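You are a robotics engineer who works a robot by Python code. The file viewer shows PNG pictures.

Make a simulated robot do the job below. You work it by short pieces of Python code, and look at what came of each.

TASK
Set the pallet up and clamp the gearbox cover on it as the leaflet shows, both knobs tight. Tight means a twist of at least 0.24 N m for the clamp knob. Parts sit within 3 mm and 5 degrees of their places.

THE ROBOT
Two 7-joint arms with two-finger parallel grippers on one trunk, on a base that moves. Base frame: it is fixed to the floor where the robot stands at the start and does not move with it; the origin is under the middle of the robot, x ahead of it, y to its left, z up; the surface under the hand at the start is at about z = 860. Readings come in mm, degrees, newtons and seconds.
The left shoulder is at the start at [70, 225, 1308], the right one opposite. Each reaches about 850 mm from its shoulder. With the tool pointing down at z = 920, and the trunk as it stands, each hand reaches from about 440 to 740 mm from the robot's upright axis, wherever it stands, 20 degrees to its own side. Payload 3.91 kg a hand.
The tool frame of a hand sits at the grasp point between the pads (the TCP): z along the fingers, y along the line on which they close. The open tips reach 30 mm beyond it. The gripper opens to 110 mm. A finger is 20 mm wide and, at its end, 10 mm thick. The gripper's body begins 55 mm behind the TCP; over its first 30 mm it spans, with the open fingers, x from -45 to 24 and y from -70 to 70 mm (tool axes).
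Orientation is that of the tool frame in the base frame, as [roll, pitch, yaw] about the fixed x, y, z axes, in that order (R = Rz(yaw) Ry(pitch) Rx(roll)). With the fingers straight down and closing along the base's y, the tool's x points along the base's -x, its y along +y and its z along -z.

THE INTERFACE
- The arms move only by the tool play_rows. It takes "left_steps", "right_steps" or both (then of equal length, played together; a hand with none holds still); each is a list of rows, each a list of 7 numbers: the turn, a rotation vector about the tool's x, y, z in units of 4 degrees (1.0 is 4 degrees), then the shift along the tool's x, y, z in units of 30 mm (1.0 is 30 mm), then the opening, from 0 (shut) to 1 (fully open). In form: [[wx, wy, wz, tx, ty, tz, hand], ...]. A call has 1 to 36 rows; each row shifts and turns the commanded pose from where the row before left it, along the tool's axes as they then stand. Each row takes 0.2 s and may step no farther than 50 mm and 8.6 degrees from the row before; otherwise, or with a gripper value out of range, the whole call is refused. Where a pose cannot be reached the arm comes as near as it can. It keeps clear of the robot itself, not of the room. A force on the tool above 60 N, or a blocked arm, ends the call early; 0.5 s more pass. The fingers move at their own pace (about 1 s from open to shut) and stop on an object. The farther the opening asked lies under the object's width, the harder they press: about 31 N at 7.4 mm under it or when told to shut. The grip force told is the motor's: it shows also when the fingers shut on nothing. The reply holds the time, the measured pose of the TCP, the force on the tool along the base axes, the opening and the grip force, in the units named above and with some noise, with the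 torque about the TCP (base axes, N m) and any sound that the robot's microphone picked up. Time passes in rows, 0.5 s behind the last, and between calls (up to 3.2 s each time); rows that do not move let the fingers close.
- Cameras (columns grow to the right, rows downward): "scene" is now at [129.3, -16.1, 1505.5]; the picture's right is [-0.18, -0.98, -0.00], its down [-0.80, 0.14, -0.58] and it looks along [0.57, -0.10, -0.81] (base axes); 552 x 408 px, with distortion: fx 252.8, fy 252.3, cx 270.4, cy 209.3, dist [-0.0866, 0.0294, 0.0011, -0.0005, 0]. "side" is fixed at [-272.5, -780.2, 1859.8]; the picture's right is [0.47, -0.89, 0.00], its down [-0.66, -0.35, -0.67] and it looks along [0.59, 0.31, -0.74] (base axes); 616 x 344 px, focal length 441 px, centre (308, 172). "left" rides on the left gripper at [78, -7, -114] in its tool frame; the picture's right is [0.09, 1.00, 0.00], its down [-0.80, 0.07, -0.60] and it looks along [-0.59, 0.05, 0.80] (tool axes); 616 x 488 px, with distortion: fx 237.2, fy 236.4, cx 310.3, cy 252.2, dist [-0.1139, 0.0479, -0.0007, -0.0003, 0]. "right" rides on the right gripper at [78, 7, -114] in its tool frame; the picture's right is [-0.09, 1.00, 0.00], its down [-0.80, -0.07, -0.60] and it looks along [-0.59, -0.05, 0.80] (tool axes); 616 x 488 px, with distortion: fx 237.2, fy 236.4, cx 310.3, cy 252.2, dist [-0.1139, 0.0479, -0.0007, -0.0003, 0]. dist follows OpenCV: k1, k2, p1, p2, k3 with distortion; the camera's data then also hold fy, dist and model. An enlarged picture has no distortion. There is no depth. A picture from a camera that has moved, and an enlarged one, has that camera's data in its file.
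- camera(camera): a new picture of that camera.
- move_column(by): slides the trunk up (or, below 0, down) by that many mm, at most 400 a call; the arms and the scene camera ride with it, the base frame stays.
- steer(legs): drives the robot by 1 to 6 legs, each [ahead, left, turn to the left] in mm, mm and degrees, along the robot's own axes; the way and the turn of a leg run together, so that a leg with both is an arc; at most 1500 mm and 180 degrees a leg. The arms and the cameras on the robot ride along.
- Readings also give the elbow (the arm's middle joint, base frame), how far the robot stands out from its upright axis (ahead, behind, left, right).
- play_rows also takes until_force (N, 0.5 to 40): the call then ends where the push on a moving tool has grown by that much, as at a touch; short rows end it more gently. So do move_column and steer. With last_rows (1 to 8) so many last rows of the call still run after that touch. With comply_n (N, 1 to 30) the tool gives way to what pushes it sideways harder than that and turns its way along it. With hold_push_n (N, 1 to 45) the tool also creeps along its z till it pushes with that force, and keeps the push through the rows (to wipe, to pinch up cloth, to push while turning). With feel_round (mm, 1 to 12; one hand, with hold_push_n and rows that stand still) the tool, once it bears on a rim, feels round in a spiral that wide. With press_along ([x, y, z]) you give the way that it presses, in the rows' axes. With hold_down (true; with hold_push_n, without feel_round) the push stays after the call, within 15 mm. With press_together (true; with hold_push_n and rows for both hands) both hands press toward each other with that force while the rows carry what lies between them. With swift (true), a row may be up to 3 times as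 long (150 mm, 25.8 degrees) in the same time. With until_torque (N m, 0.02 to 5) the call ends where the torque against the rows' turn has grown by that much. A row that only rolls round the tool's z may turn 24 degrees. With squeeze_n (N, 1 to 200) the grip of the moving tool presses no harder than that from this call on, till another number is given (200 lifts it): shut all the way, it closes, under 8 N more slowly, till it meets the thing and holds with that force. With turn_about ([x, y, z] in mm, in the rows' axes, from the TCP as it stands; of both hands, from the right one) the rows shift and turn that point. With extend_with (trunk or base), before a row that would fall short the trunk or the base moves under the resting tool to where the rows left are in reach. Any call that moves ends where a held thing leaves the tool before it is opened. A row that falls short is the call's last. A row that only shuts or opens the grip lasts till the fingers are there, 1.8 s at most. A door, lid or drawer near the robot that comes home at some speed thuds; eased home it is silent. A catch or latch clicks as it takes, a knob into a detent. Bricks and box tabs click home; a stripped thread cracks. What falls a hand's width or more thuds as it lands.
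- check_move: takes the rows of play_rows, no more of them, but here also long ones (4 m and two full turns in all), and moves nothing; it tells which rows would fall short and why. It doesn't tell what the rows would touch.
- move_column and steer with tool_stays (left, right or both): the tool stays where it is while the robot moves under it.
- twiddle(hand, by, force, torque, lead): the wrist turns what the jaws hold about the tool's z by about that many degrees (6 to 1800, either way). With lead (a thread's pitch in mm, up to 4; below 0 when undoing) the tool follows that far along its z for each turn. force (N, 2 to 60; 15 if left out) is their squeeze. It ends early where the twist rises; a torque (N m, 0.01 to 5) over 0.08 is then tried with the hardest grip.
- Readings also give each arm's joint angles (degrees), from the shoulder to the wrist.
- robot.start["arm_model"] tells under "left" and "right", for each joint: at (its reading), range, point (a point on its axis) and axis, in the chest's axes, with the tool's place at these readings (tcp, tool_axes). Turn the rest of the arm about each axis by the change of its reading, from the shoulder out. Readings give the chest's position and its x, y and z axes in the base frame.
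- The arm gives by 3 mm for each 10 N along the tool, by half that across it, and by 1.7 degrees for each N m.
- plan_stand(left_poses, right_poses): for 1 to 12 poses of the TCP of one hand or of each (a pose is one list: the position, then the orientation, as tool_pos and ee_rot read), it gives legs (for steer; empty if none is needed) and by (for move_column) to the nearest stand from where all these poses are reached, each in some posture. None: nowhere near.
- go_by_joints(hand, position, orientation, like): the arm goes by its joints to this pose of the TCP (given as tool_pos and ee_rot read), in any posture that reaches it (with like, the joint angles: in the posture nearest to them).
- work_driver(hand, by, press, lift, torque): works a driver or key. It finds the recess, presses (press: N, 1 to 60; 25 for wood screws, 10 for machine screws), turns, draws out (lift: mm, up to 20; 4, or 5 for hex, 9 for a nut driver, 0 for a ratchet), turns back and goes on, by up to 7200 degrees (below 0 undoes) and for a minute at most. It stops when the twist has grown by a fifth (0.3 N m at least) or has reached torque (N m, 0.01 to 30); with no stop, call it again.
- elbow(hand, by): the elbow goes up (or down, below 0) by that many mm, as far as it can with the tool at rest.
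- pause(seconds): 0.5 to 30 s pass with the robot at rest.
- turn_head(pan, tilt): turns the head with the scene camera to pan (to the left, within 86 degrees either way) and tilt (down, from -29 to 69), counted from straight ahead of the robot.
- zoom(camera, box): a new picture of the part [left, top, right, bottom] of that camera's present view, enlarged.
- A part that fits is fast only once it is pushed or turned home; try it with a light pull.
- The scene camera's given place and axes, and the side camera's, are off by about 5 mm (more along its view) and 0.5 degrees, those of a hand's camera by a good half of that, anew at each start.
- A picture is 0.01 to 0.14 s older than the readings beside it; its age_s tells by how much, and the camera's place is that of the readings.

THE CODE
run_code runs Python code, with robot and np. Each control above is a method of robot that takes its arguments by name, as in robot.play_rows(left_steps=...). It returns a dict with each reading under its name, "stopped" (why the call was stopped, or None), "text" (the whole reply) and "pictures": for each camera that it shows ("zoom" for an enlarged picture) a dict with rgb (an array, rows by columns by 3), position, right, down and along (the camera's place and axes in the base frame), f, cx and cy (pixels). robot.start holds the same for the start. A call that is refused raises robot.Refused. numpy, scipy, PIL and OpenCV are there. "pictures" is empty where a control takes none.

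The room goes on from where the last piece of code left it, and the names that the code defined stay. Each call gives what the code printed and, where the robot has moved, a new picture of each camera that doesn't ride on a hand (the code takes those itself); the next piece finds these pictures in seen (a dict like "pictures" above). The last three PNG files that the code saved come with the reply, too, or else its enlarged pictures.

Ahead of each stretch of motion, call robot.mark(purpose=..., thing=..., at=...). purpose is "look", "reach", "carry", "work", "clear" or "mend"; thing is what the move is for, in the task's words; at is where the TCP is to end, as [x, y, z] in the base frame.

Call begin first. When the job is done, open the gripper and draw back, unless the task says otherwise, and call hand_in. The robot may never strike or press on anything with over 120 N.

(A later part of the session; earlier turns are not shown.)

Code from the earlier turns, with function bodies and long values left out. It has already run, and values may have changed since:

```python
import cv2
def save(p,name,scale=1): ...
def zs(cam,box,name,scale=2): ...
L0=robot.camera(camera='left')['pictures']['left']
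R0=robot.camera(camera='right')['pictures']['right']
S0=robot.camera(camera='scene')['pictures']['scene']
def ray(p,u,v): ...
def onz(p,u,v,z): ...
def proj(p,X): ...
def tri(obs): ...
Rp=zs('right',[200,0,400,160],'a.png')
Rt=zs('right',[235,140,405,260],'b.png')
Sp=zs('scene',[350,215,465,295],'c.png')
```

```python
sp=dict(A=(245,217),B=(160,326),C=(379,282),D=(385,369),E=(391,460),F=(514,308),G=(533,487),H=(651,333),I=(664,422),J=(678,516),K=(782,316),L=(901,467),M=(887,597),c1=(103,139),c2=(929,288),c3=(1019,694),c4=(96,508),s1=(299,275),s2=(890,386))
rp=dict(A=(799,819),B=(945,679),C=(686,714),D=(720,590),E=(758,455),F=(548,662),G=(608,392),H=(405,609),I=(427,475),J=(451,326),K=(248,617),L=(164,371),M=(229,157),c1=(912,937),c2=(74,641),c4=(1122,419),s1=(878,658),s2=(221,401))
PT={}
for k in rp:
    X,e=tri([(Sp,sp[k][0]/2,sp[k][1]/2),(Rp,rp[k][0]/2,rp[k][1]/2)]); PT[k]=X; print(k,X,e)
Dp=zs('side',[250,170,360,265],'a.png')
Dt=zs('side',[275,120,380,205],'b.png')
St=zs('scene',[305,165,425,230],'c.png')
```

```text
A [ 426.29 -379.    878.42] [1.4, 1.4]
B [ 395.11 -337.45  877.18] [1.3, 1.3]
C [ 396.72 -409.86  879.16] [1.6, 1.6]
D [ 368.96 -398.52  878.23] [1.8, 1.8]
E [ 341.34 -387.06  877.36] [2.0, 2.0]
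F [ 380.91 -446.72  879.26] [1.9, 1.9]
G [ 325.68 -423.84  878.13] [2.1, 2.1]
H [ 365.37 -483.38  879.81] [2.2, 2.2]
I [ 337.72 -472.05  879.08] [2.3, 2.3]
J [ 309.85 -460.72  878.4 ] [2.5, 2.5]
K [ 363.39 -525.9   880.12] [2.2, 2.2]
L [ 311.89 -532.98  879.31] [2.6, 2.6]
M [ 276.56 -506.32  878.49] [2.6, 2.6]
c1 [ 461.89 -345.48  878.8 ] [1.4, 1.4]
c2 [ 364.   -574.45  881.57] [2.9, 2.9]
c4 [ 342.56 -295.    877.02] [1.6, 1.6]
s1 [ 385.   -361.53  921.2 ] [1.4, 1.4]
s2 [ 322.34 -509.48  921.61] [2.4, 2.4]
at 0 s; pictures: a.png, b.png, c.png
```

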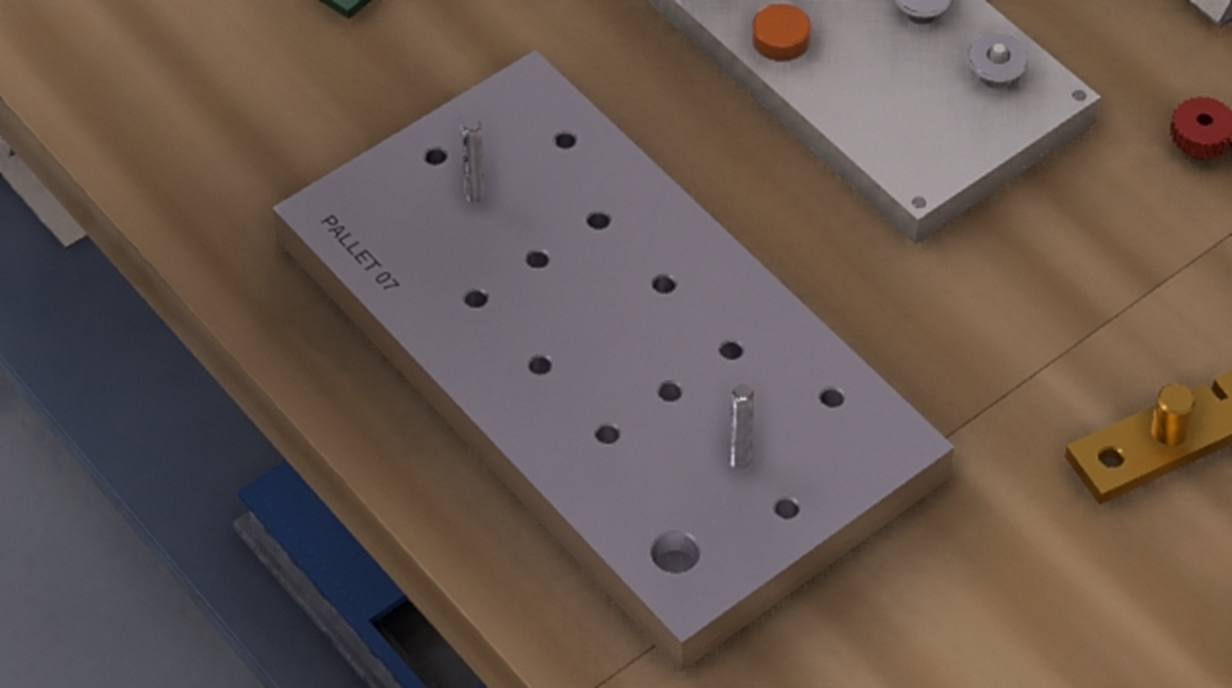

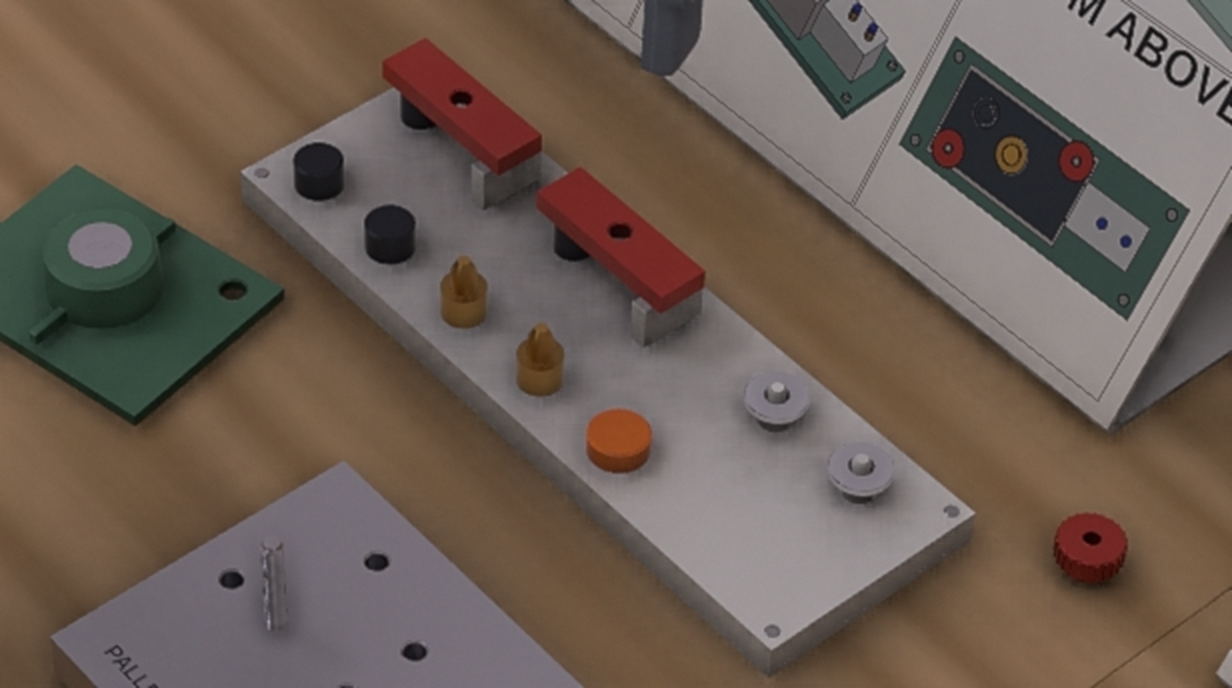

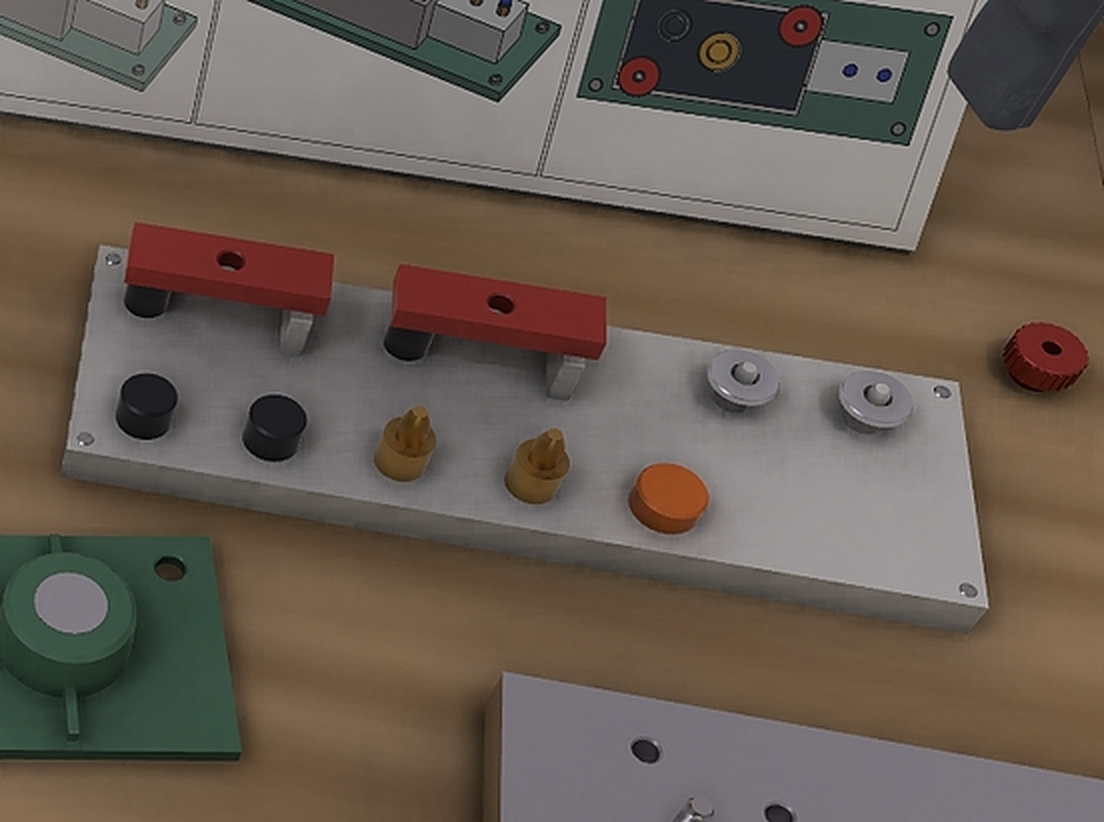

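```python
Rc=zs('right',[375,125,535,225],'a.png')
Lp=zs('left',[0,60,220,290],'b.png')
Dk=zs('side',[210,110,300,180],'c.png')
```

```text
at 0 s; pictures: a.png, b.png, c.png
```

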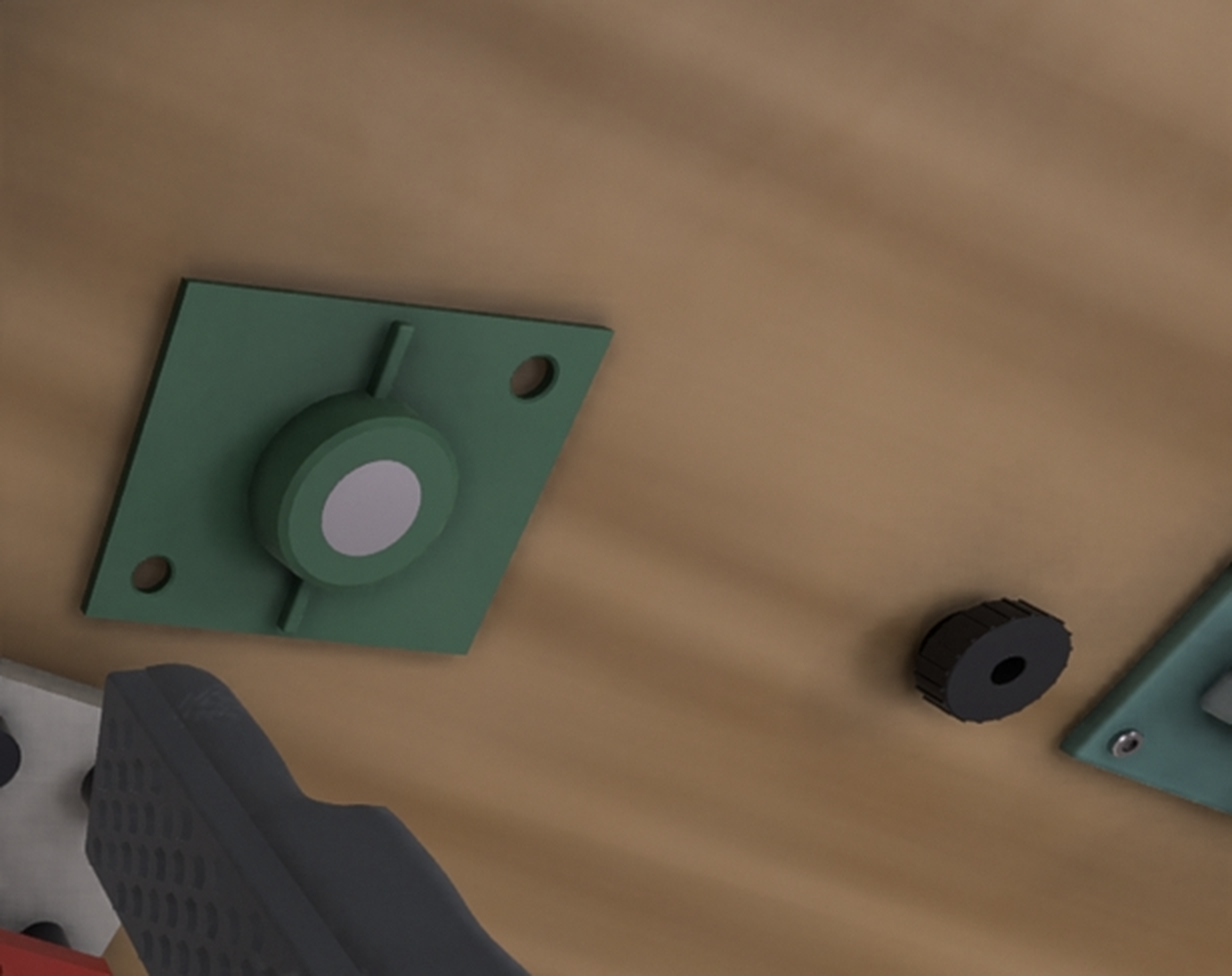

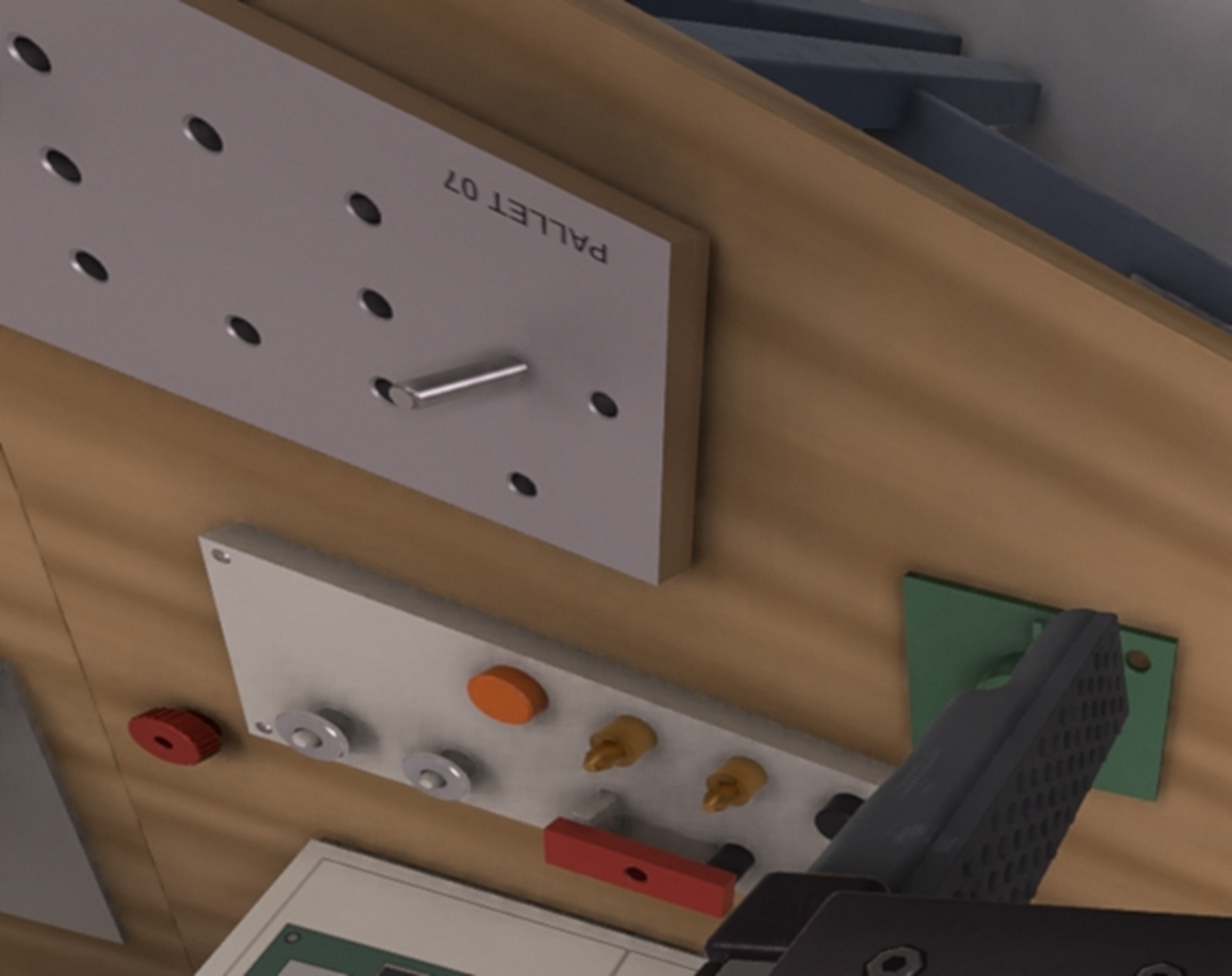

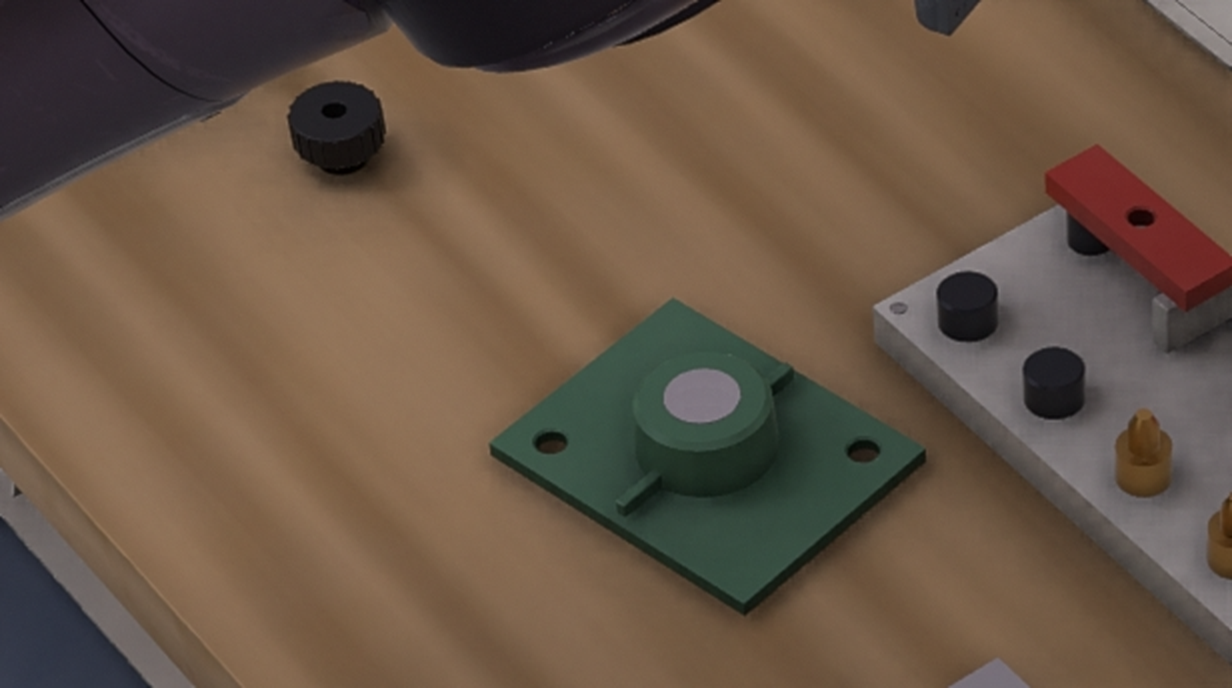

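```python
from scipy.spatial.transform import Rotation as Rot
from scipy.optimize import least_squares
OBS=[]  # (camname, pic, pointname, u, v)
def add(cam,p,d,s=2):
    for k,(u,v) in d.items(): OBS.append((cam,p,k,u/s,v/s))
add('scene',Sp,sp); add('right',Rp,rp)
add('side',Dp,dict(A=(565,141),B=(436,156),C=(598,221),D=(537,259),E=(476,298),F=(664,284),G=(540,365),H=(731,350),I=(669,391),J=(608,434),K=(832,397),L=(787,508),M=(675,552),c1=(535,51),c2=(952,450),c3=(682,642),c4=(274,208),s1=(471,129),s2=(742,392)))
add('right',Rt,dict(tnr=(168,241),tfr=(113,544),plug=(523,420),pin2=(686,496),pin1=(844,546),but2=(984,567),w2=(218,537),w1=(378,583),cl2=(679,691),cl1=(984,778),ch2=(1152,381),
   k2a=(571,612),k2b=(811,692),k2c=(783,756),k2d=(548,691)))
add('scene',St,dict(tnr=(968,590),tfr=(942,392),tnl=(85,439),tfl=(113,259),plug=(673,488),pin2=(554,434),pin1=(419,411),but2=(277,414),but1=(148,393),w2=(880,390),w1=(747,369),cl2=(500,303),cl1=(230,260),ch2=(170,568),cov=(71,603),red=(1051,348)))
add('side',Dt,dict(tnr=(772,631),tfr=(951,511),tnl=(262,173),plug=(619,433),pin2=(541,329),pin1=(463,262),but2=(389,225),but1=(318,162),w2=(861,460),w1=(777,388),cl2=(620,231),cl1=(461,98),ch2=(233,290),red=(1091,538)))
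add('right',Rc,dict(ch1=(534,377),ch2=(153,574),cov=(371,508),kn1=(1008,670)))
add('side',Dk,dict(ch1=(550,442),ch2=(863,451),cov=(702,395),kn1=(334,110)))
add('left',Lp,dict(J=(29,53),G=(203,133),E=(364,208),I=(61,165),D=(376,303),H=(89,266),F=(243,330),B=(603,404),A=(522,484),s1=(402,397),c4=(670,241),c1=(658,584),tnr=(221,556),tfr=(264,728),plug=(502,698),w2=(302,739),w1=(427,779),cl2=(636,874),ch1=(1138,660),red=(163,741)))
OBS=[o for o in OBS if not o[2].startswith('k2')]
OBS.append(('left',L0,'kn1',311.5,262))
def corr(p,c):
    # c: rotvec (deg) and shift (mm) in camera axes
    M=np.array([p['right'],p['down'],p['along']],float).T
    U,_,Vt=np.linalg.svd(M); M=U@Vt
    M2=M@Rot.from_rotvec(np.radians(c[:3])).as_matrix()
    q=dict(p); q['position']=np.array(p['position'])+M@c[3:6]; q['right'],q['down'],q['along']=M2.T
    return q
cams=['scene','side','left','right']
from collections import Counter
def bundle(OBS):
    cnt=Counter(o[2] for o in OBS); names=[k for k in cnt if cnt[k]>1]
    obs=[o for o in OBS if o[2] in names]
    X0=np.array([tri([(o[1],o[3],o[4]) for o in obs if o[2]==k])[0] for k in names])
    flat=[names.index(k) for k in 'ABCDEFGHIJKLM']
    pics={id(o[1]):(o[0],o[1]) for o in obs}
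    def res(x):
        C=x[:24].reshape(4,6); X=x[24:].reshape(-1,3); r=[]
        cp={i:corr(p,C[cams.index(c)]) for i,(c,p) in pics.items()}
        for c,p,k,u,v in obs: r+=list((proj(cp[id(p)],X[names.index(k)])-[u,v])/0.4)
        for i in range(4):
            s=1 if i<2 else .55
            r+=list(C[i,:3]/(0.3*s))+list(C[i,3:]/(np.array([3,3,5])*s))
        r+=list((X[flat,2]-X[flat,2].mean())/0.05)
        return np.array(r)
    s=least_squares(res,np.r_[np.zeros(24),X0.ravel()],loss='soft_l1')
    return dict(zip(cams,s.x[:24].reshape(4,6))),dict(zip(names,s.x[24:].reshape(-1,3))),s
CC,PT,s=bundle(OBS)
print(np.sqrt(np.mean(s.fun**2)))
for k in CC: print(k,CC[k])
ctr=np.mean([PT[k] for k in 'CDEFGHIJ'],0); a=PT['L']-PT['B']; a[2]=0; a/=np.linalg.norm(a); b=np.array([-a[1],a[0],0])
print(ctr,np.degrees(np.arctan2(b[1],b[0])))
for k in PT: d=PT[k]-ctr; print(k,PT[k],np.array([d@a,d@b,d[2]]))
```

```text
0.816122429394231
scene [ 0.11 -0.08  0.18  0.81 -1.61  9.95]
side [-0.28 -0.18 -0.04  2.45  1.16 -1.29]
left [-0.02 -0.05  0.07  0.07 -1.66 -1.3 ]
right [-0.18 -0.03  0.05  1.48  0.93 -0.48]
[ 357.01 -433.04  877.22] -22.971109372969917
A [ 429.77 -376.95  877.22] [-80.04  45.1   -0.  ]
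B [ 398.5  -335.33  877.22] [-106.16    0.07   -0.  ]
C [ 400.36 -407.84  877.22] [-40.12  30.08  -0.  ]
D [ 372.53 -396.15  877.22] [-40.02  -0.11  -0.  ]
E [ 345.02 -384.53  877.21] [-39.98 -29.97  -0.  ]
F [ 384.67 -444.75  877.22] [-0.01 30.03 -0.  ]
G [ 329.31 -421.37  877.22] [  0.06 -30.06   0.  ]
H [ 369.16 -481.57  877.22] [39.94 30.12  0.  ]
I [ 341.41 -469.82  877.22] [39.95 -0.01  0.01]
J [ 313.65 -458.29  877.22] [ 40.17 -30.07  -0.  ]
K [ 367.22 -524.32  877.21] [80.06 45.02 -0.  ]
L [ 315.63 -530.84  877.22] [106.2    0.07  -0.  ]
M [ 280.29 -503.7   877.22] [ 94.99 -43.06   0.  ]
c1 [ 465.61 -343.34  877.08] [-124.97   64.97   -0.14]
c2 [ 368.1  -573.63  876.67] [125.11  65.07  -0.55]
c3 [ 248.72 -523.02  877.62] [125.11 -64.59   0.4 ]
c4 [ 346.07 -292.8   877.65] [-124.85  -64.81    0.43]
s1 [ 388.23 -359.43  920.75] [-79.96   0.02  43.53]
s2 [ 325.87 -506.78  920.35] [80.05  0.11 43.13]
tnr [ 471.11 -513.03  871.04] [ 29.12 136.26  -6.18]
tfr [ 552.32 -547.41  870.8 ] [ 29.08 224.46  -6.42]
plug [ 522.88 -427.19  879.68] [-70.12 150.44   2.46]
pin2 [ 540.19 -385.72  898.49] [-115.05  150.19   21.27]
pin1 [ 557.84 -344.19  898.67] [-160.18  150.23   21.46]
but2 [ 575.24 -302.76  883.69] [-205.12  150.08    6.47]
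w2 [ 545.84 -513.09  886.8 ] [  0.01 205.09   9.58]
w1 [ 563.29 -471.58  887.07] [-45.02 204.96   9.85]
cl2 [ 598.3  -389.83  899.84] [-133.95  205.29   22.62]
cl1 [ 635.35 -302.15  899.9 ] [-229.13  205.18   22.68]
ch2 [ 534.65 -255.11  861.06] [-233.15   94.11  -16.15]
tnl [ 587.19 -238.44  871.23] [-269.    135.98   -5.99]
but1 [ 593.02 -261.34  883.71] [-250.19  150.28    6.49]
cov [ 512.9  -210.28  884.5 ] [-265.93   56.59    7.29]
red [ 563.95 -596.88  870.55] [ 70.09 254.46  -6.66]
ch1 [ 491.25 -164.78  861.22] [-299.38   18.89  -16.  ]
kn1 [576.23 -24.4  877.48] [-461.79   42.35    0.26]
at 0 s; pictures: none, as the robot has not moved
```

```python
F1=zs('right',[185,200,255,260],'a.png')
F2=zs('right',[370,185,440,245],'b.png')
zs('side',[275,75,355,130],'c.png')
r=robot.camera(camera='right'); print(r['text']); print(r.keys())
```

```text
taken
dict_keys(['stopped', 'text', 'taken', 'pictures'])
at 0 s; pictures: a.png, b.png, c.png
```

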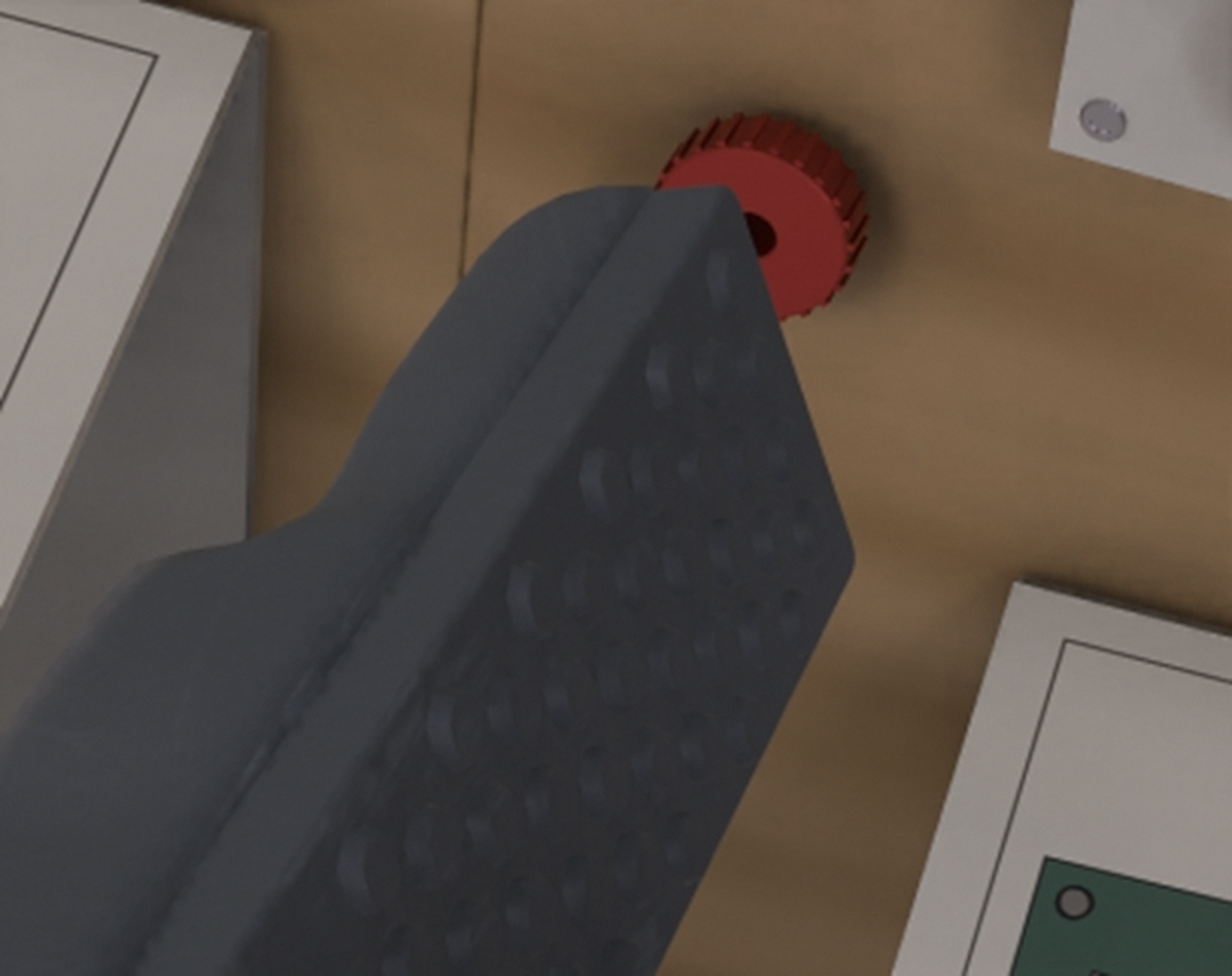

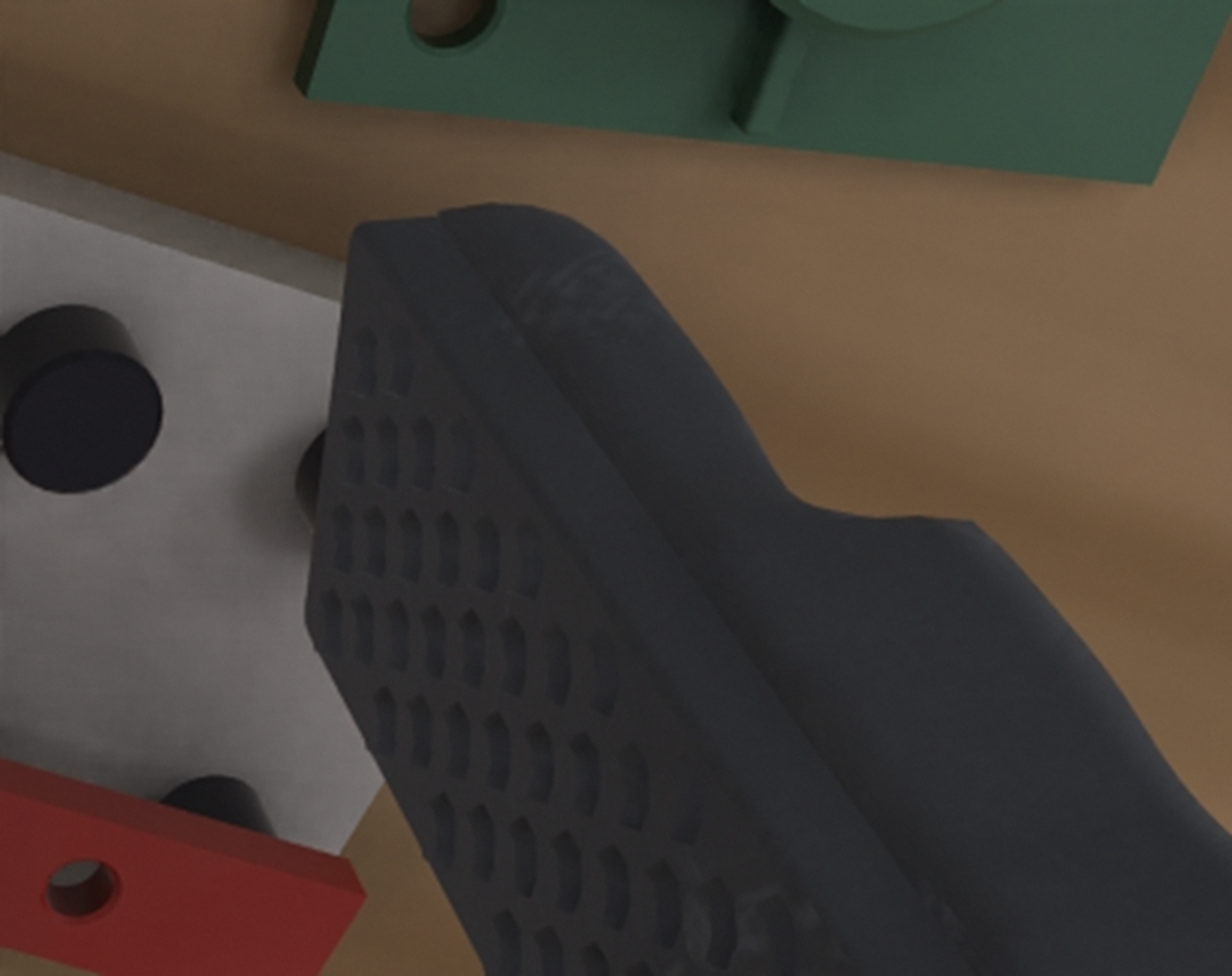

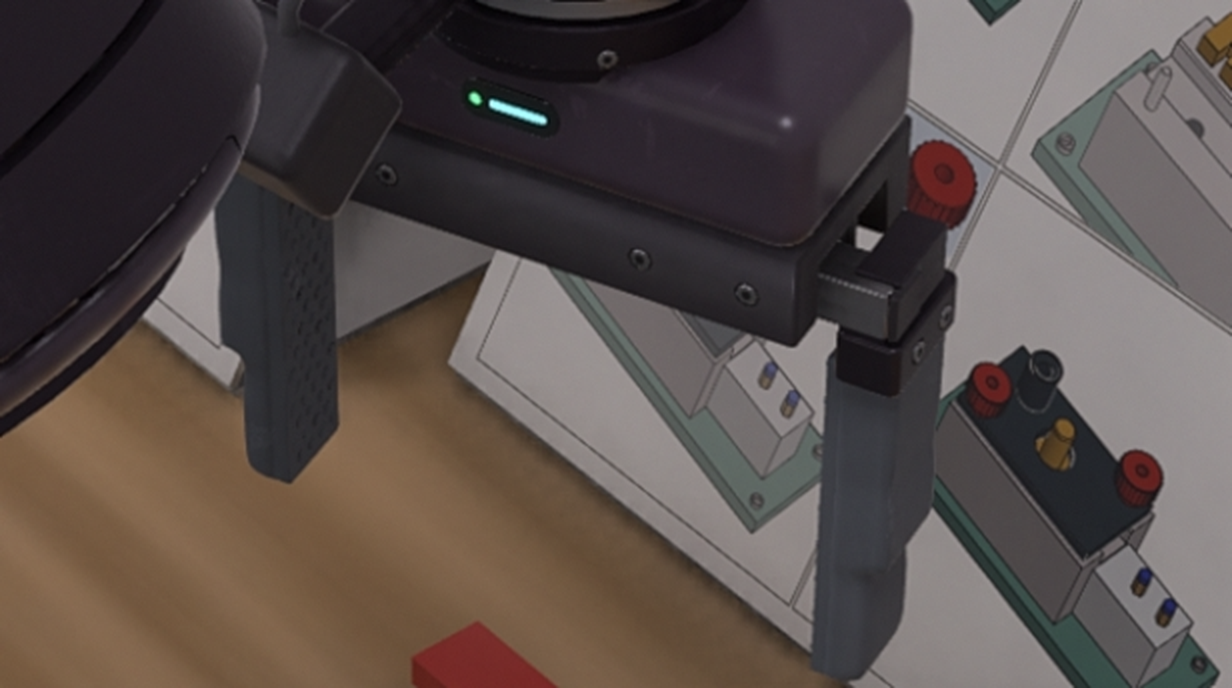

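```python
ST=dict(robot.start)
def Rof(e): return Rot.from_euler('xyz',e,degrees=True).as_matrix()
def pose(h): return np.array(ST[h+'_tool_pos'],float),Rof(ST[h+'_ee_rot'])
def camM(p):
    M=np.array([p['right'],p['down'],p['along']],float).T; U,_,Vt=np.linalg.svd(M); return U@Vt
for h,p in (('right',R0),('left',L0)):
    P,R=pose(h); print(h,R.T@(p['position']-P)); print(np.array2string(R.T@camM(p),precision=4))
P,R=pose('right')
def intool(p,u,v,y,c):
    o,d=ray(corr(p,c),u/2,v/2); o=R.T@(o-P); d=R.T@d; return o+d*(y-o[1])/d[1]
for c in (np.zeros(6),CC['right']):
    print(intool(F1,730,184,-55,c),intool(F1,857,560,-55,c),intool(F2,351,224,55,c),intool(F2,303,622,55,c))
def W(a_,b_,z): return np.array([*(ctr+a*a_+b*b_)[:2],z])
YAW=180-22.97
def Rd(yaw): return Rof([180,0,yaw])
poses=[[*W(-160,150,904),180,0,YAW],[*W(-40,-30,910),180,0,YAW],[*W(95,-43,910),180,0,YAW],[*W(-229,205,918),180,0,YAW+90],[*W(-134,205,918),180,0,YAW+90],[*W(80,0,925),180,0,YAW-90],[576,-24,895,180,0,YAW]]
print(robot.plan_stand(right_poses=[list(map(float,p)) for p in poses])['text'])
print(robot.plan_stand(left_poses=[[636,330,895,180,0,180]])['text'])
print(robot.plan_stand(left_poses=[[636,330,895,180,0,180],[388,-359,960,180,0,120]])['text'])
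print(robot.plan_stand(left_poses=[[388,-359,960,180,0,120]])['text'])
print(robot.plan_stand(right_poses=[[636,330,895,180,0,220]])['text'])
```

```text
right [  79.2     6.99 -111.65]
[[-0.0878 -0.8    -0.5935]
 [ 0.9961 -0.0703 -0.0526]
 [ 0.0004 -0.5958  0.8031]]
left [  78.11   -6.37 -112.68]
[[ 0.0866 -0.8007 -0.5928]
 [ 0.9962  0.0696  0.0517]
 [-0.0001 -0.595   0.8037]]
[ 13.97 -55.    29.88] [ -4.76 -55.    30.09] [ 9.91 55.   38.25] [-9.67 55.   38.22]
[ 11.57 -55.    31.8 ] [ -7.55 -55.    31.9 ] [10.76 55.   32.89] [-8.3  55.   32.86]
legs: [[75.0, 0.0, 0.0]]
by: 0.0
legs: [[75.0, 0.0, 0.0]]
by: -100.0
legs: [[75.0, -75.0, 0.0], [0.0, 0.0, -30.0]]
by: 0.0
legs: [[0.0, -225.0, 0.0]]
by: 0.0
legs: [[150.0, 225.0, 0.0], [0.0, 0.0, 15.0]]
by: 0.0
at 0 s; pictures: scene, side
```

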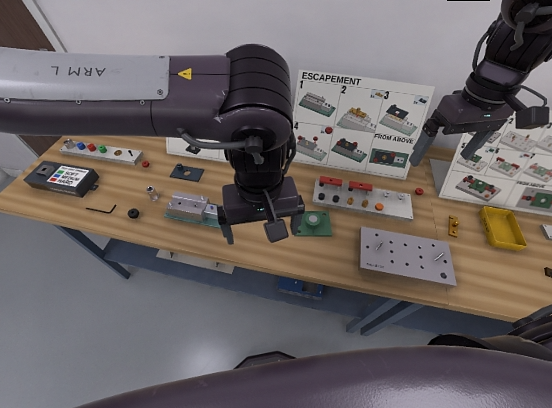

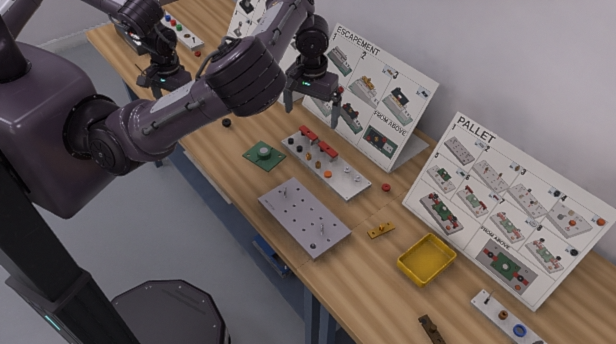

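```python
AM=robot.start['arm_model']
def fk(h,q):
    m=AM[h]; Rr=np.eye(3); t=np.zeros(3); pts=[];axs=[]
    for i in range(7):
        p=np.array(m['point'][i]); ax=np.array(m['axis'][i]); ax=ax/np.linalg.norm(ax)
        pts.append(Rr@p+t); axs.append(Rr@ax)
        th=np.radians(q[i]-m['at'][i]); K=np.array([[0,-ax[2],ax[1]],[ax[2],0,-ax[0]],[-ax[1],ax[0],0]])
        Ri=np.eye(3)+np.sin(th)*K+(1-np.cos(th))*K@K
        t=t+Rr@(p-Ri@p); Rr=Rr@Ri
    return Rr@np.array(m['tcp'])+t, Rr@np.array(m['tool_axes']).T, np.array(pts),np.array(axs)
def ik(h,P,R,q0,stand=(0,0,0,0),margin=3):
    x,y,hd,dz=stand; Rb=Rot.from_euler('z',hd,degrees=True).as_matrix()
    Pc=Rb.T@(np.array(P)-[x,y,1307+dz])-[5,-3,0]; Rc_=Rb.T@R
    rg=np.array(AM[h]['range']); lo=rg[:,0]+margin; hi=rg[:,1]-margin
    q0=np.clip(q0,lo+.01,hi-.01)
    def f(q):
        p,r,_,_=fk(h,q); return np.r_[p-Pc,300*Rot.from_matrix(r@Rc_.T).as_rotvec(),0.01*(q-q0)]
    def J(q):
        p,r,pts,axs=fk(h,q); return np.vstack([np.cross(axs,p-pts).T*np.pi/180,300*axs.T*np.pi/180,0.01*np.eye(7)])
    s=least_squares(f,q0,J,bounds=(lo,hi),max_nfev=60); return s.x,np.linalg.norm(s.fun[:6])
TR=dict(pin1=(W(-160,150,904),YAW),but1=(W(-250,150,904),YAW),E=(W(-40,-30,910),YAW),M=(W(95,-43,910),YAW),w2=(W(0,205,906),YAW),cl1=(W(-229,205,918),YAW+90),cl1u=(W(-229,205,980),YAW+90),s1=(W(-80,0,980),YAW+90),s2=(W(80,0,980),YAW),cov=([513,-210,900],YAW),kn1=([576,-24,895],180))
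TL=dict(kn2=([636,330,895],180),kn1=([576,-24,895],150),s1=(W(-80,0,975),120),s2=(W(80,0,975),120))
for stand in [(0,0,0,0),(0,0,0,-100),(0,0,0,-180),(75,-75,-20,-120),(60,-100,-23,-150)]:
    print(stand)
    for k,(P_,y_) in TR.items():
        q,e=ik('right',P_,Rd(y_),np.array(AM['right']['at']),stand); print('  R',k,q.round(0),round(e,1))
    for k,(P_,y_) in TL.items():
        q,e=min([ik('left',P_,Rd(y_),np.array([*AM['left']['at'][:6],j]),stand) for j in (-150,0,150)],key=lambda t:t[1]); print('  L',k,q.round(0),round(e,1))
sc=corr(S0,CC['scene'])
for uv in [(0,210),(200,257),(450,305)]:
    X=onz(sc,*uv,857); print(X,X@b)
```

```text
(0, 0, 0, 0)
  R pin1 [-63. 144.  18.  88. -30.  21. 164.] 52.3
  R but1 [-63. 144.  26.  92. -34.  17. 168.] 92.2
  R E [-50. 111.  12. 115. -48.  -3. 149.] 0.0
  R M [-14. 113. -37. 110. -34.   6. 131.] 0.0
  R w2 [-63. 143.  -3.  75. -13.  33. 160.] 47.6
  R cl1 [-63. 144.  25.  85. -34.  22.  74.] 100.4
  R cl1u [-63. 144.  32.  81. -44.  25.  70.] 71.4
  R s1 [-40. 125.  10. 117. -47.   9.  69.] 0.0
  R s2 [ -6. 115. -30. 109. -49.  13. 132.] 0.0
  R cov [-63. 144.  29. 102. -37.  13. 169.] 76.1
  R kn1 [-63. 144.  41. 108. -36.   8. 160.] 196.7
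  L kn2 [  85.   18. -136.   32.  -55.   35.  118.] 0.0
  L kn1 [  75.  -15. -100.   21.  -75.    0.   98.] 0.0
  L s1 [ 73. -20. -88.  63. -73. -17. 108.] 135.4
  L s2 [ 56. -20. -82.  69. -60. -34.  97.] 245.2
(0, 0, 0, -100)
  R pin1 [-63. 144.  31.  80. -51.  28. 155.] 0.7
  R but1 [-63. 144.  39.  86. -52.  23. 162.] 45.0
  R E [-17. 107.  -0. 123. -67.   4. 149.] 0.0
  R M [  6. 125. -45. 119. -43.  15. 132.] 0.0
  R w2 [-63. 138.  15.  64. -44.  41. 139.] 0.0
  R cl1 [-63. 144.  38.  78. -52.  26.  66.] 58.3
  R cl1u [-63. 144.  47.  73. -65.  27.  59.] 45.0
  R s1 [-20. 124.   9. 121. -61.  20.  68.] 0.0
  R s2 [ 10. 123. -31. 113. -59.  23. 131.] 0.0
  R cov [-63. 144.  43.  97. -56.  18. 169.] 25.2
  R kn1 [-63. 144.  52. 106. -48.  12. 160.] 154.1
  L kn2 [  97.   24. -130.   44.  -68.   31.  113.] 0.0
  L kn1 [  89.   -7. -103.   42.  -81.    9.  110.] 0.0
  L s1 [ 97. -20. -93.  70. -71.   7. 122.] 134.5
  L s2 [ 92. -20. -91.  76. -60.   1. 126.] 247.9
(0, 0, 0, -180)
  R pin1 [-54. 143.  33.  81. -61.  33. 151.] 0.0
  R but1 [-63. 144.  52.  80. -69.  24. 155.] 25.5
  R E [ -0. 112.  -3. 126. -74.  16. 151.] 0.0
  R M [ 18. 131. -42. 121. -54.  24. 130.] 0.0
  R w2 [-55. 137.  20.  63. -60.  42. 128.] 0.0
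  R cl1 [-63. 144.  50.  71. -69.  27.  57.] 43.0
  R cl1u [-63. 144.  60.  66. -81.  25.  50.] 42.1
  R s1 [ -9. 127.  12. 120. -70.  31.  66.] 0.0
  R s2 [ 16. 126. -24. 111. -72.  31. 126.] 0.0
  R cov [-61. 144.  55.  96. -71.  21. 169.] 0.0
  R kn1 [-63. 144.  63. 103. -59.  16. 159.] 133.4
  L kn2 [ 108.   23. -136.   48.  -72.   38.  114.] 0.0
  L kn1 [ 103.   -7. -112.   49.  -81.   25.  115.] 0.0
  L s1 [117. -20. -98.  73. -63.  27. 132.] 132.8
  L s2 [117. -20. -96.  78. -50.  22. 142.] 244.7
(75, -75, -20, -120)
  R pin1 [-63. 144.  54. 104. -55.  15. 161.] 92.7
  R but1 [-63. 144.  58. 109. -51.  13. 167.] 150.4
  R E [-57. 132.  49. 130. -65.   7. 169.] 0.0
  R M [-24. 113.  11. 130. -65.   7. 142.] 0.0
  R w2 [-63. 144.  44.  86. -57.  23. 142.] 41.2
  R cl1 [-63. 144.  57. 102. -52.  15.  71.] 156.0
  R cl1u [-63. 144.  65. 100. -60.  17.  70.] 144.2
  R s1 [-44. 144.  48. 125. -60.  23.  85.] 0.0
  R s2 [-24. 123.  21. 125. -68.  21. 145.] 0.0
  R cov [-63. 144.  59. 117. -52.  12. 169.] 137.5
  R kn1 [-63. 144.  64. 124. -43.   9. 161.] 282.4
  L kn2 [ 133.   85. -143.   82.  -81.    5.  106.] 0.0
  L kn1 [ 105.   48. -115.  108.  -74.    6.  138.] 0.0
  L s1 [ 111.  -16. -102.   77.  -77.   24.  144.] 0.0
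  L s2 [103. -20. -94.  71. -73.  13. 145.] 103.8
(60, -100, -23, -150)
  R pin1 [-63. 144.  60. 106. -57.  15. 161.] 123.4
  R but1 [-63. 144.  63. 110. -52.  14. 167.] 182.7
  R E [-63. 137.  63. 126. -71.  12. 169.] 9.4
  R M [-31. 124.  23. 131. -62.  14. 150.] 0.0
  R w2 [-63. 144.  52.  88. -61.  21. 142.] 67.0
  R cl1 [-63. 144.  62. 104. -52.  15.  71.] 189.1
  R cl1u [-63. 144.  70. 102. -60.  17.  71.] 180.5
  R s1 [-63. 144.  76. 118. -81.  21.  81.] 5.0
  R s2 [-28. 132.  31. 123. -65.  27. 150.] 0.0
  R cov [-63. 144.  64. 117. -53.  14. 169.] 167.8
  R kn1 [-63. 144.  68. 125. -42.  10. 161.] 314.8
  L kn2 [ 133.   82. -144.   69.  -81.    9.   98.] 29.2
  L kn1 [ 109.   57. -114.  110.  -80.    7.  134.] 0.0
  L s1 [ 113.   -6. -100.   85.  -80.   24.  145.] 0.0
  L s2 [109. -20. -96.  69. -76.  21. 145.] 68.6
[750.15 790.24 857.  ] 382.2623859015307
[462.87 123.55 857.  ] 377.9505090768186
[ 210.64 -492.9   857.  ] 386.30250577840656
at 0 s; pictures: none, as the robot has not moved
```

```python
rng=np.random.default_rng(0)
def sols(h,P_,R_,stand,n=40):
    rg=np.array(AM[h]['range']); out=[]
    for i in range(n):
        q,e=ik(h,P_,R_,rng.uniform(rg[:,0],rg[:,1]),stand)
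        if e<0.5:
            m=np.minimum(q-rg[:,0],rg[:,1]-q); out.append((round(m[:6].min()),q.round(0),(fk(h,q)[2][3]+[0,0,1307+stand[3]]).round(0)))
    return sorted(out,key=lambda t:-t[0])
for stand in [(0,0,0,0),(0,0,0,-100)]:
    for k in ['pin1','M','cl1','kn1']:
        print(stand,k)
        for s_ in sols('right',TR[k][0],Rd(TR[k][1]),stand)[:12:2]: print('   ',*s_)
def onerow(P0,R0_,P1,R1,g):
    return [*(np.degrees(Rot.from_matrix(R0_.T@R1).as_rotvec())/4),*(R0_.T@(np.array(P1)-P0)/30),g]
def chk(h,wps):
    P0,R0_=pose(h); rows=[]
    for P1,R1 in wps: rows.append([float(v) for v in onerow(P0,R0_,P1,R1,1)]); P0,R0_=np.array(P1,float),R1
    print(robot.check_move(**{h+'_steps':rows})['text'])
chk('right',[(W(-160,150,960),Rd(YAW)),(W(-160,150,904),Rd(YAW)),(W(-40,-30,960),Rd(YAW)),(W(-250,150,904),Rd(YAW)),(W(-229,205,918),Rd(YAW+90))])
```

```text
(0, 0, 0, 0) pin1
    15 [  81.   43. -104.   64.  -69.    3.  135.] [ 294. -413. 1268.]
    12 [  28.   10.   -2.   70.   48. -103.  -28.] [ 221. -273. 1056.]
    6 [ 70.  43. -82.  60. -78.  -9. 128.] [ 284. -414. 1232.]
    5 [ 100.   35. -142.   71.  -47.   22.  153.] [ 316. -385. 1336.]
    5 [ 68.  43. -78.  59. -79. -12. 126.] [ 282. -413. 1225.]
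    3 [  35.   12.  -11.   58.   81. -106.  -55.] [ 252. -280. 1080.]
(0, 0, 0, 0) M
    35 [ 12. 104. -53. 109. -47.   1. 124.] [  65. -517. 1368.]
    30 [ 36. 101. -72. 108. -54.  -2. 121.] [  46. -520. 1345.]
    28 [ 48. 101. -82. 108. -56.  -3. 120.] [  39. -521. 1335.]
    22 [  81.  101. -110.  107.  -62.   -6.  117.] [  23. -520. 1308.]
    20 [  90.  102. -117.  107.  -64.   -7.  116.] [  19. -519. 1299.]
    16 [-37. 131. -34. 112. -10.  10. 145.] [ 191. -457. 1447.]
(0, 0, 0, 0) cl1
    23 [  47.    2.   -0.   44.   50.  -92. -119.] [ 298. -233. 1118.]
    20 [ 42.   6.  11.  52. -28. -95. -51.] [ 279. -260. 1100.]
    16 [ 84.  -4. 119.  32.  68.  21. 169.] [ 363. -221. 1268.]
    16 [ 84.  -4. 119.  32.  68.  21. 169.] [ 363. -221. 1268.]
    16 [ 84.  -4. 119.  32.  68.  21. 169.] [ 363. -221. 1268.]
    16 [ 84.  -4. 119.  32.  68.  21. 169.] [ 363. -221. 1268.]
(0, 0, 0, 0) kn1
    19 [  86.   -4. -123.   47.  -62.   19.  147.] [ 362. -185. 1277.]
    15 [  81.   -3. -111.   43.  -69.    9.  138.] [ 359. -190. 1255.]
    13 [  80.   -2. -108.   42.  -71.    6.  137.] [ 359. -191. 1250.]
    11 [ 32. -12. -17.  62.  -4. -96.  25.] [ 237. -155. 1070.]
    10 [ 33. -13. -22.  60.  20. -95.   5.] [ 238. -150. 1073.]
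    9 [ 77.  -2. -99.  39. -75.  -2. 132.] [ 356. -192. 1236.]
(0, 0, 0, -100) pin1
    16 [ 106.   43. -126.   75.  -68.   18.  144.] [ 288. -417. 1260.]
    8 [ 113.  -10.  139.   80.   48.   30. -139.] [ 344. -186. 1313.]
    5 [  98.  -18.  112.   74.   74.   13. -123.] [ 354. -146. 1241.]
    3 [  92.   47. -101.   71.  -81.    5.  137.] [ 283. -429. 1212.]
    3 [  92.   47. -101.   71.  -81.    5.  137.] [ 283. -429. 1212.]
(0, 0, 0, -100) M
    26 [ 18. 119. -49. 118. -53.  12. 128.] [  36. -493. 1336.]
    25 [123.   8. 119. 119.  46.  14. 169.] [ 317. -283. 1361.]
    25 [123.   8. 119. 119.  46.  14. 169.] [ 317. -283. 1361.]
    25 [123.   8. 119. 119.  46.  14. 169.] [ 317. -283. 1361.]
    20 [ 35. 113. -58. 117. -64.   8. 124.] [  16. -505. 1297.]
    13 [155.  31. 134. 121.  -2.  21. 149.] [ 182. -388. 1430.]
(0, 0, 0, -100) cl1
    15 [ 102.   23. -132.   49.  -67.   32.   52.] [ 344. -325. 1253.]
    14 [ 101.   23. -129.   48.  -70.   30.   50.] [ 344. -327. 1248.]
    8 [ 105.   22. -139.   52.  -61.   37.   57.] [ 343. -321. 1266.]
    6 [  44.    4.    9.   65.   -8. -109.  -68.] [ 288. -249. 1008.]
    5 [  46.    3.   16.   62.  -29. -110.  -53.] [ 294. -242. 1014.]
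    5 [ 95.  -9. 112.  42.  79.  19. 169.] [ 364. -194. 1225.]
(0, 0, 0, -100) kn1
    7 [ 109.   -5. -140.   66.  -46.   37.  168.] [ 351. -183. 1291.]
    5 [  35.  -15.  -13.   72.  -11. -110.   29.] [ 248. -143.  983.]
    5 [  35.  -13.  -17.   72.   -1. -110.   23.] [ 249. -148.  982.]
    4 [  39.  -10.  -29.   69.   32. -111.   -2.] [ 264. -163.  990.]
    4 [  38.  -10.  -27.   70.   26. -111.    3.] [ 260. -161.  987.]
    3 [  40.   -9.  -32.   67.   41. -112.   -9.] [ 270. -165.  995.]
right hand would fall short: row 2, 4, 5 (row 2: joint 1, 2 at its end (1 is at the shoulder); short by 57.0 mm and 0.0 degrees; another posture of the arm reaches the last pose; with extend_with the robot looks for a place from which the rows are in reach)
at 0 s; pictures: scene, side
```

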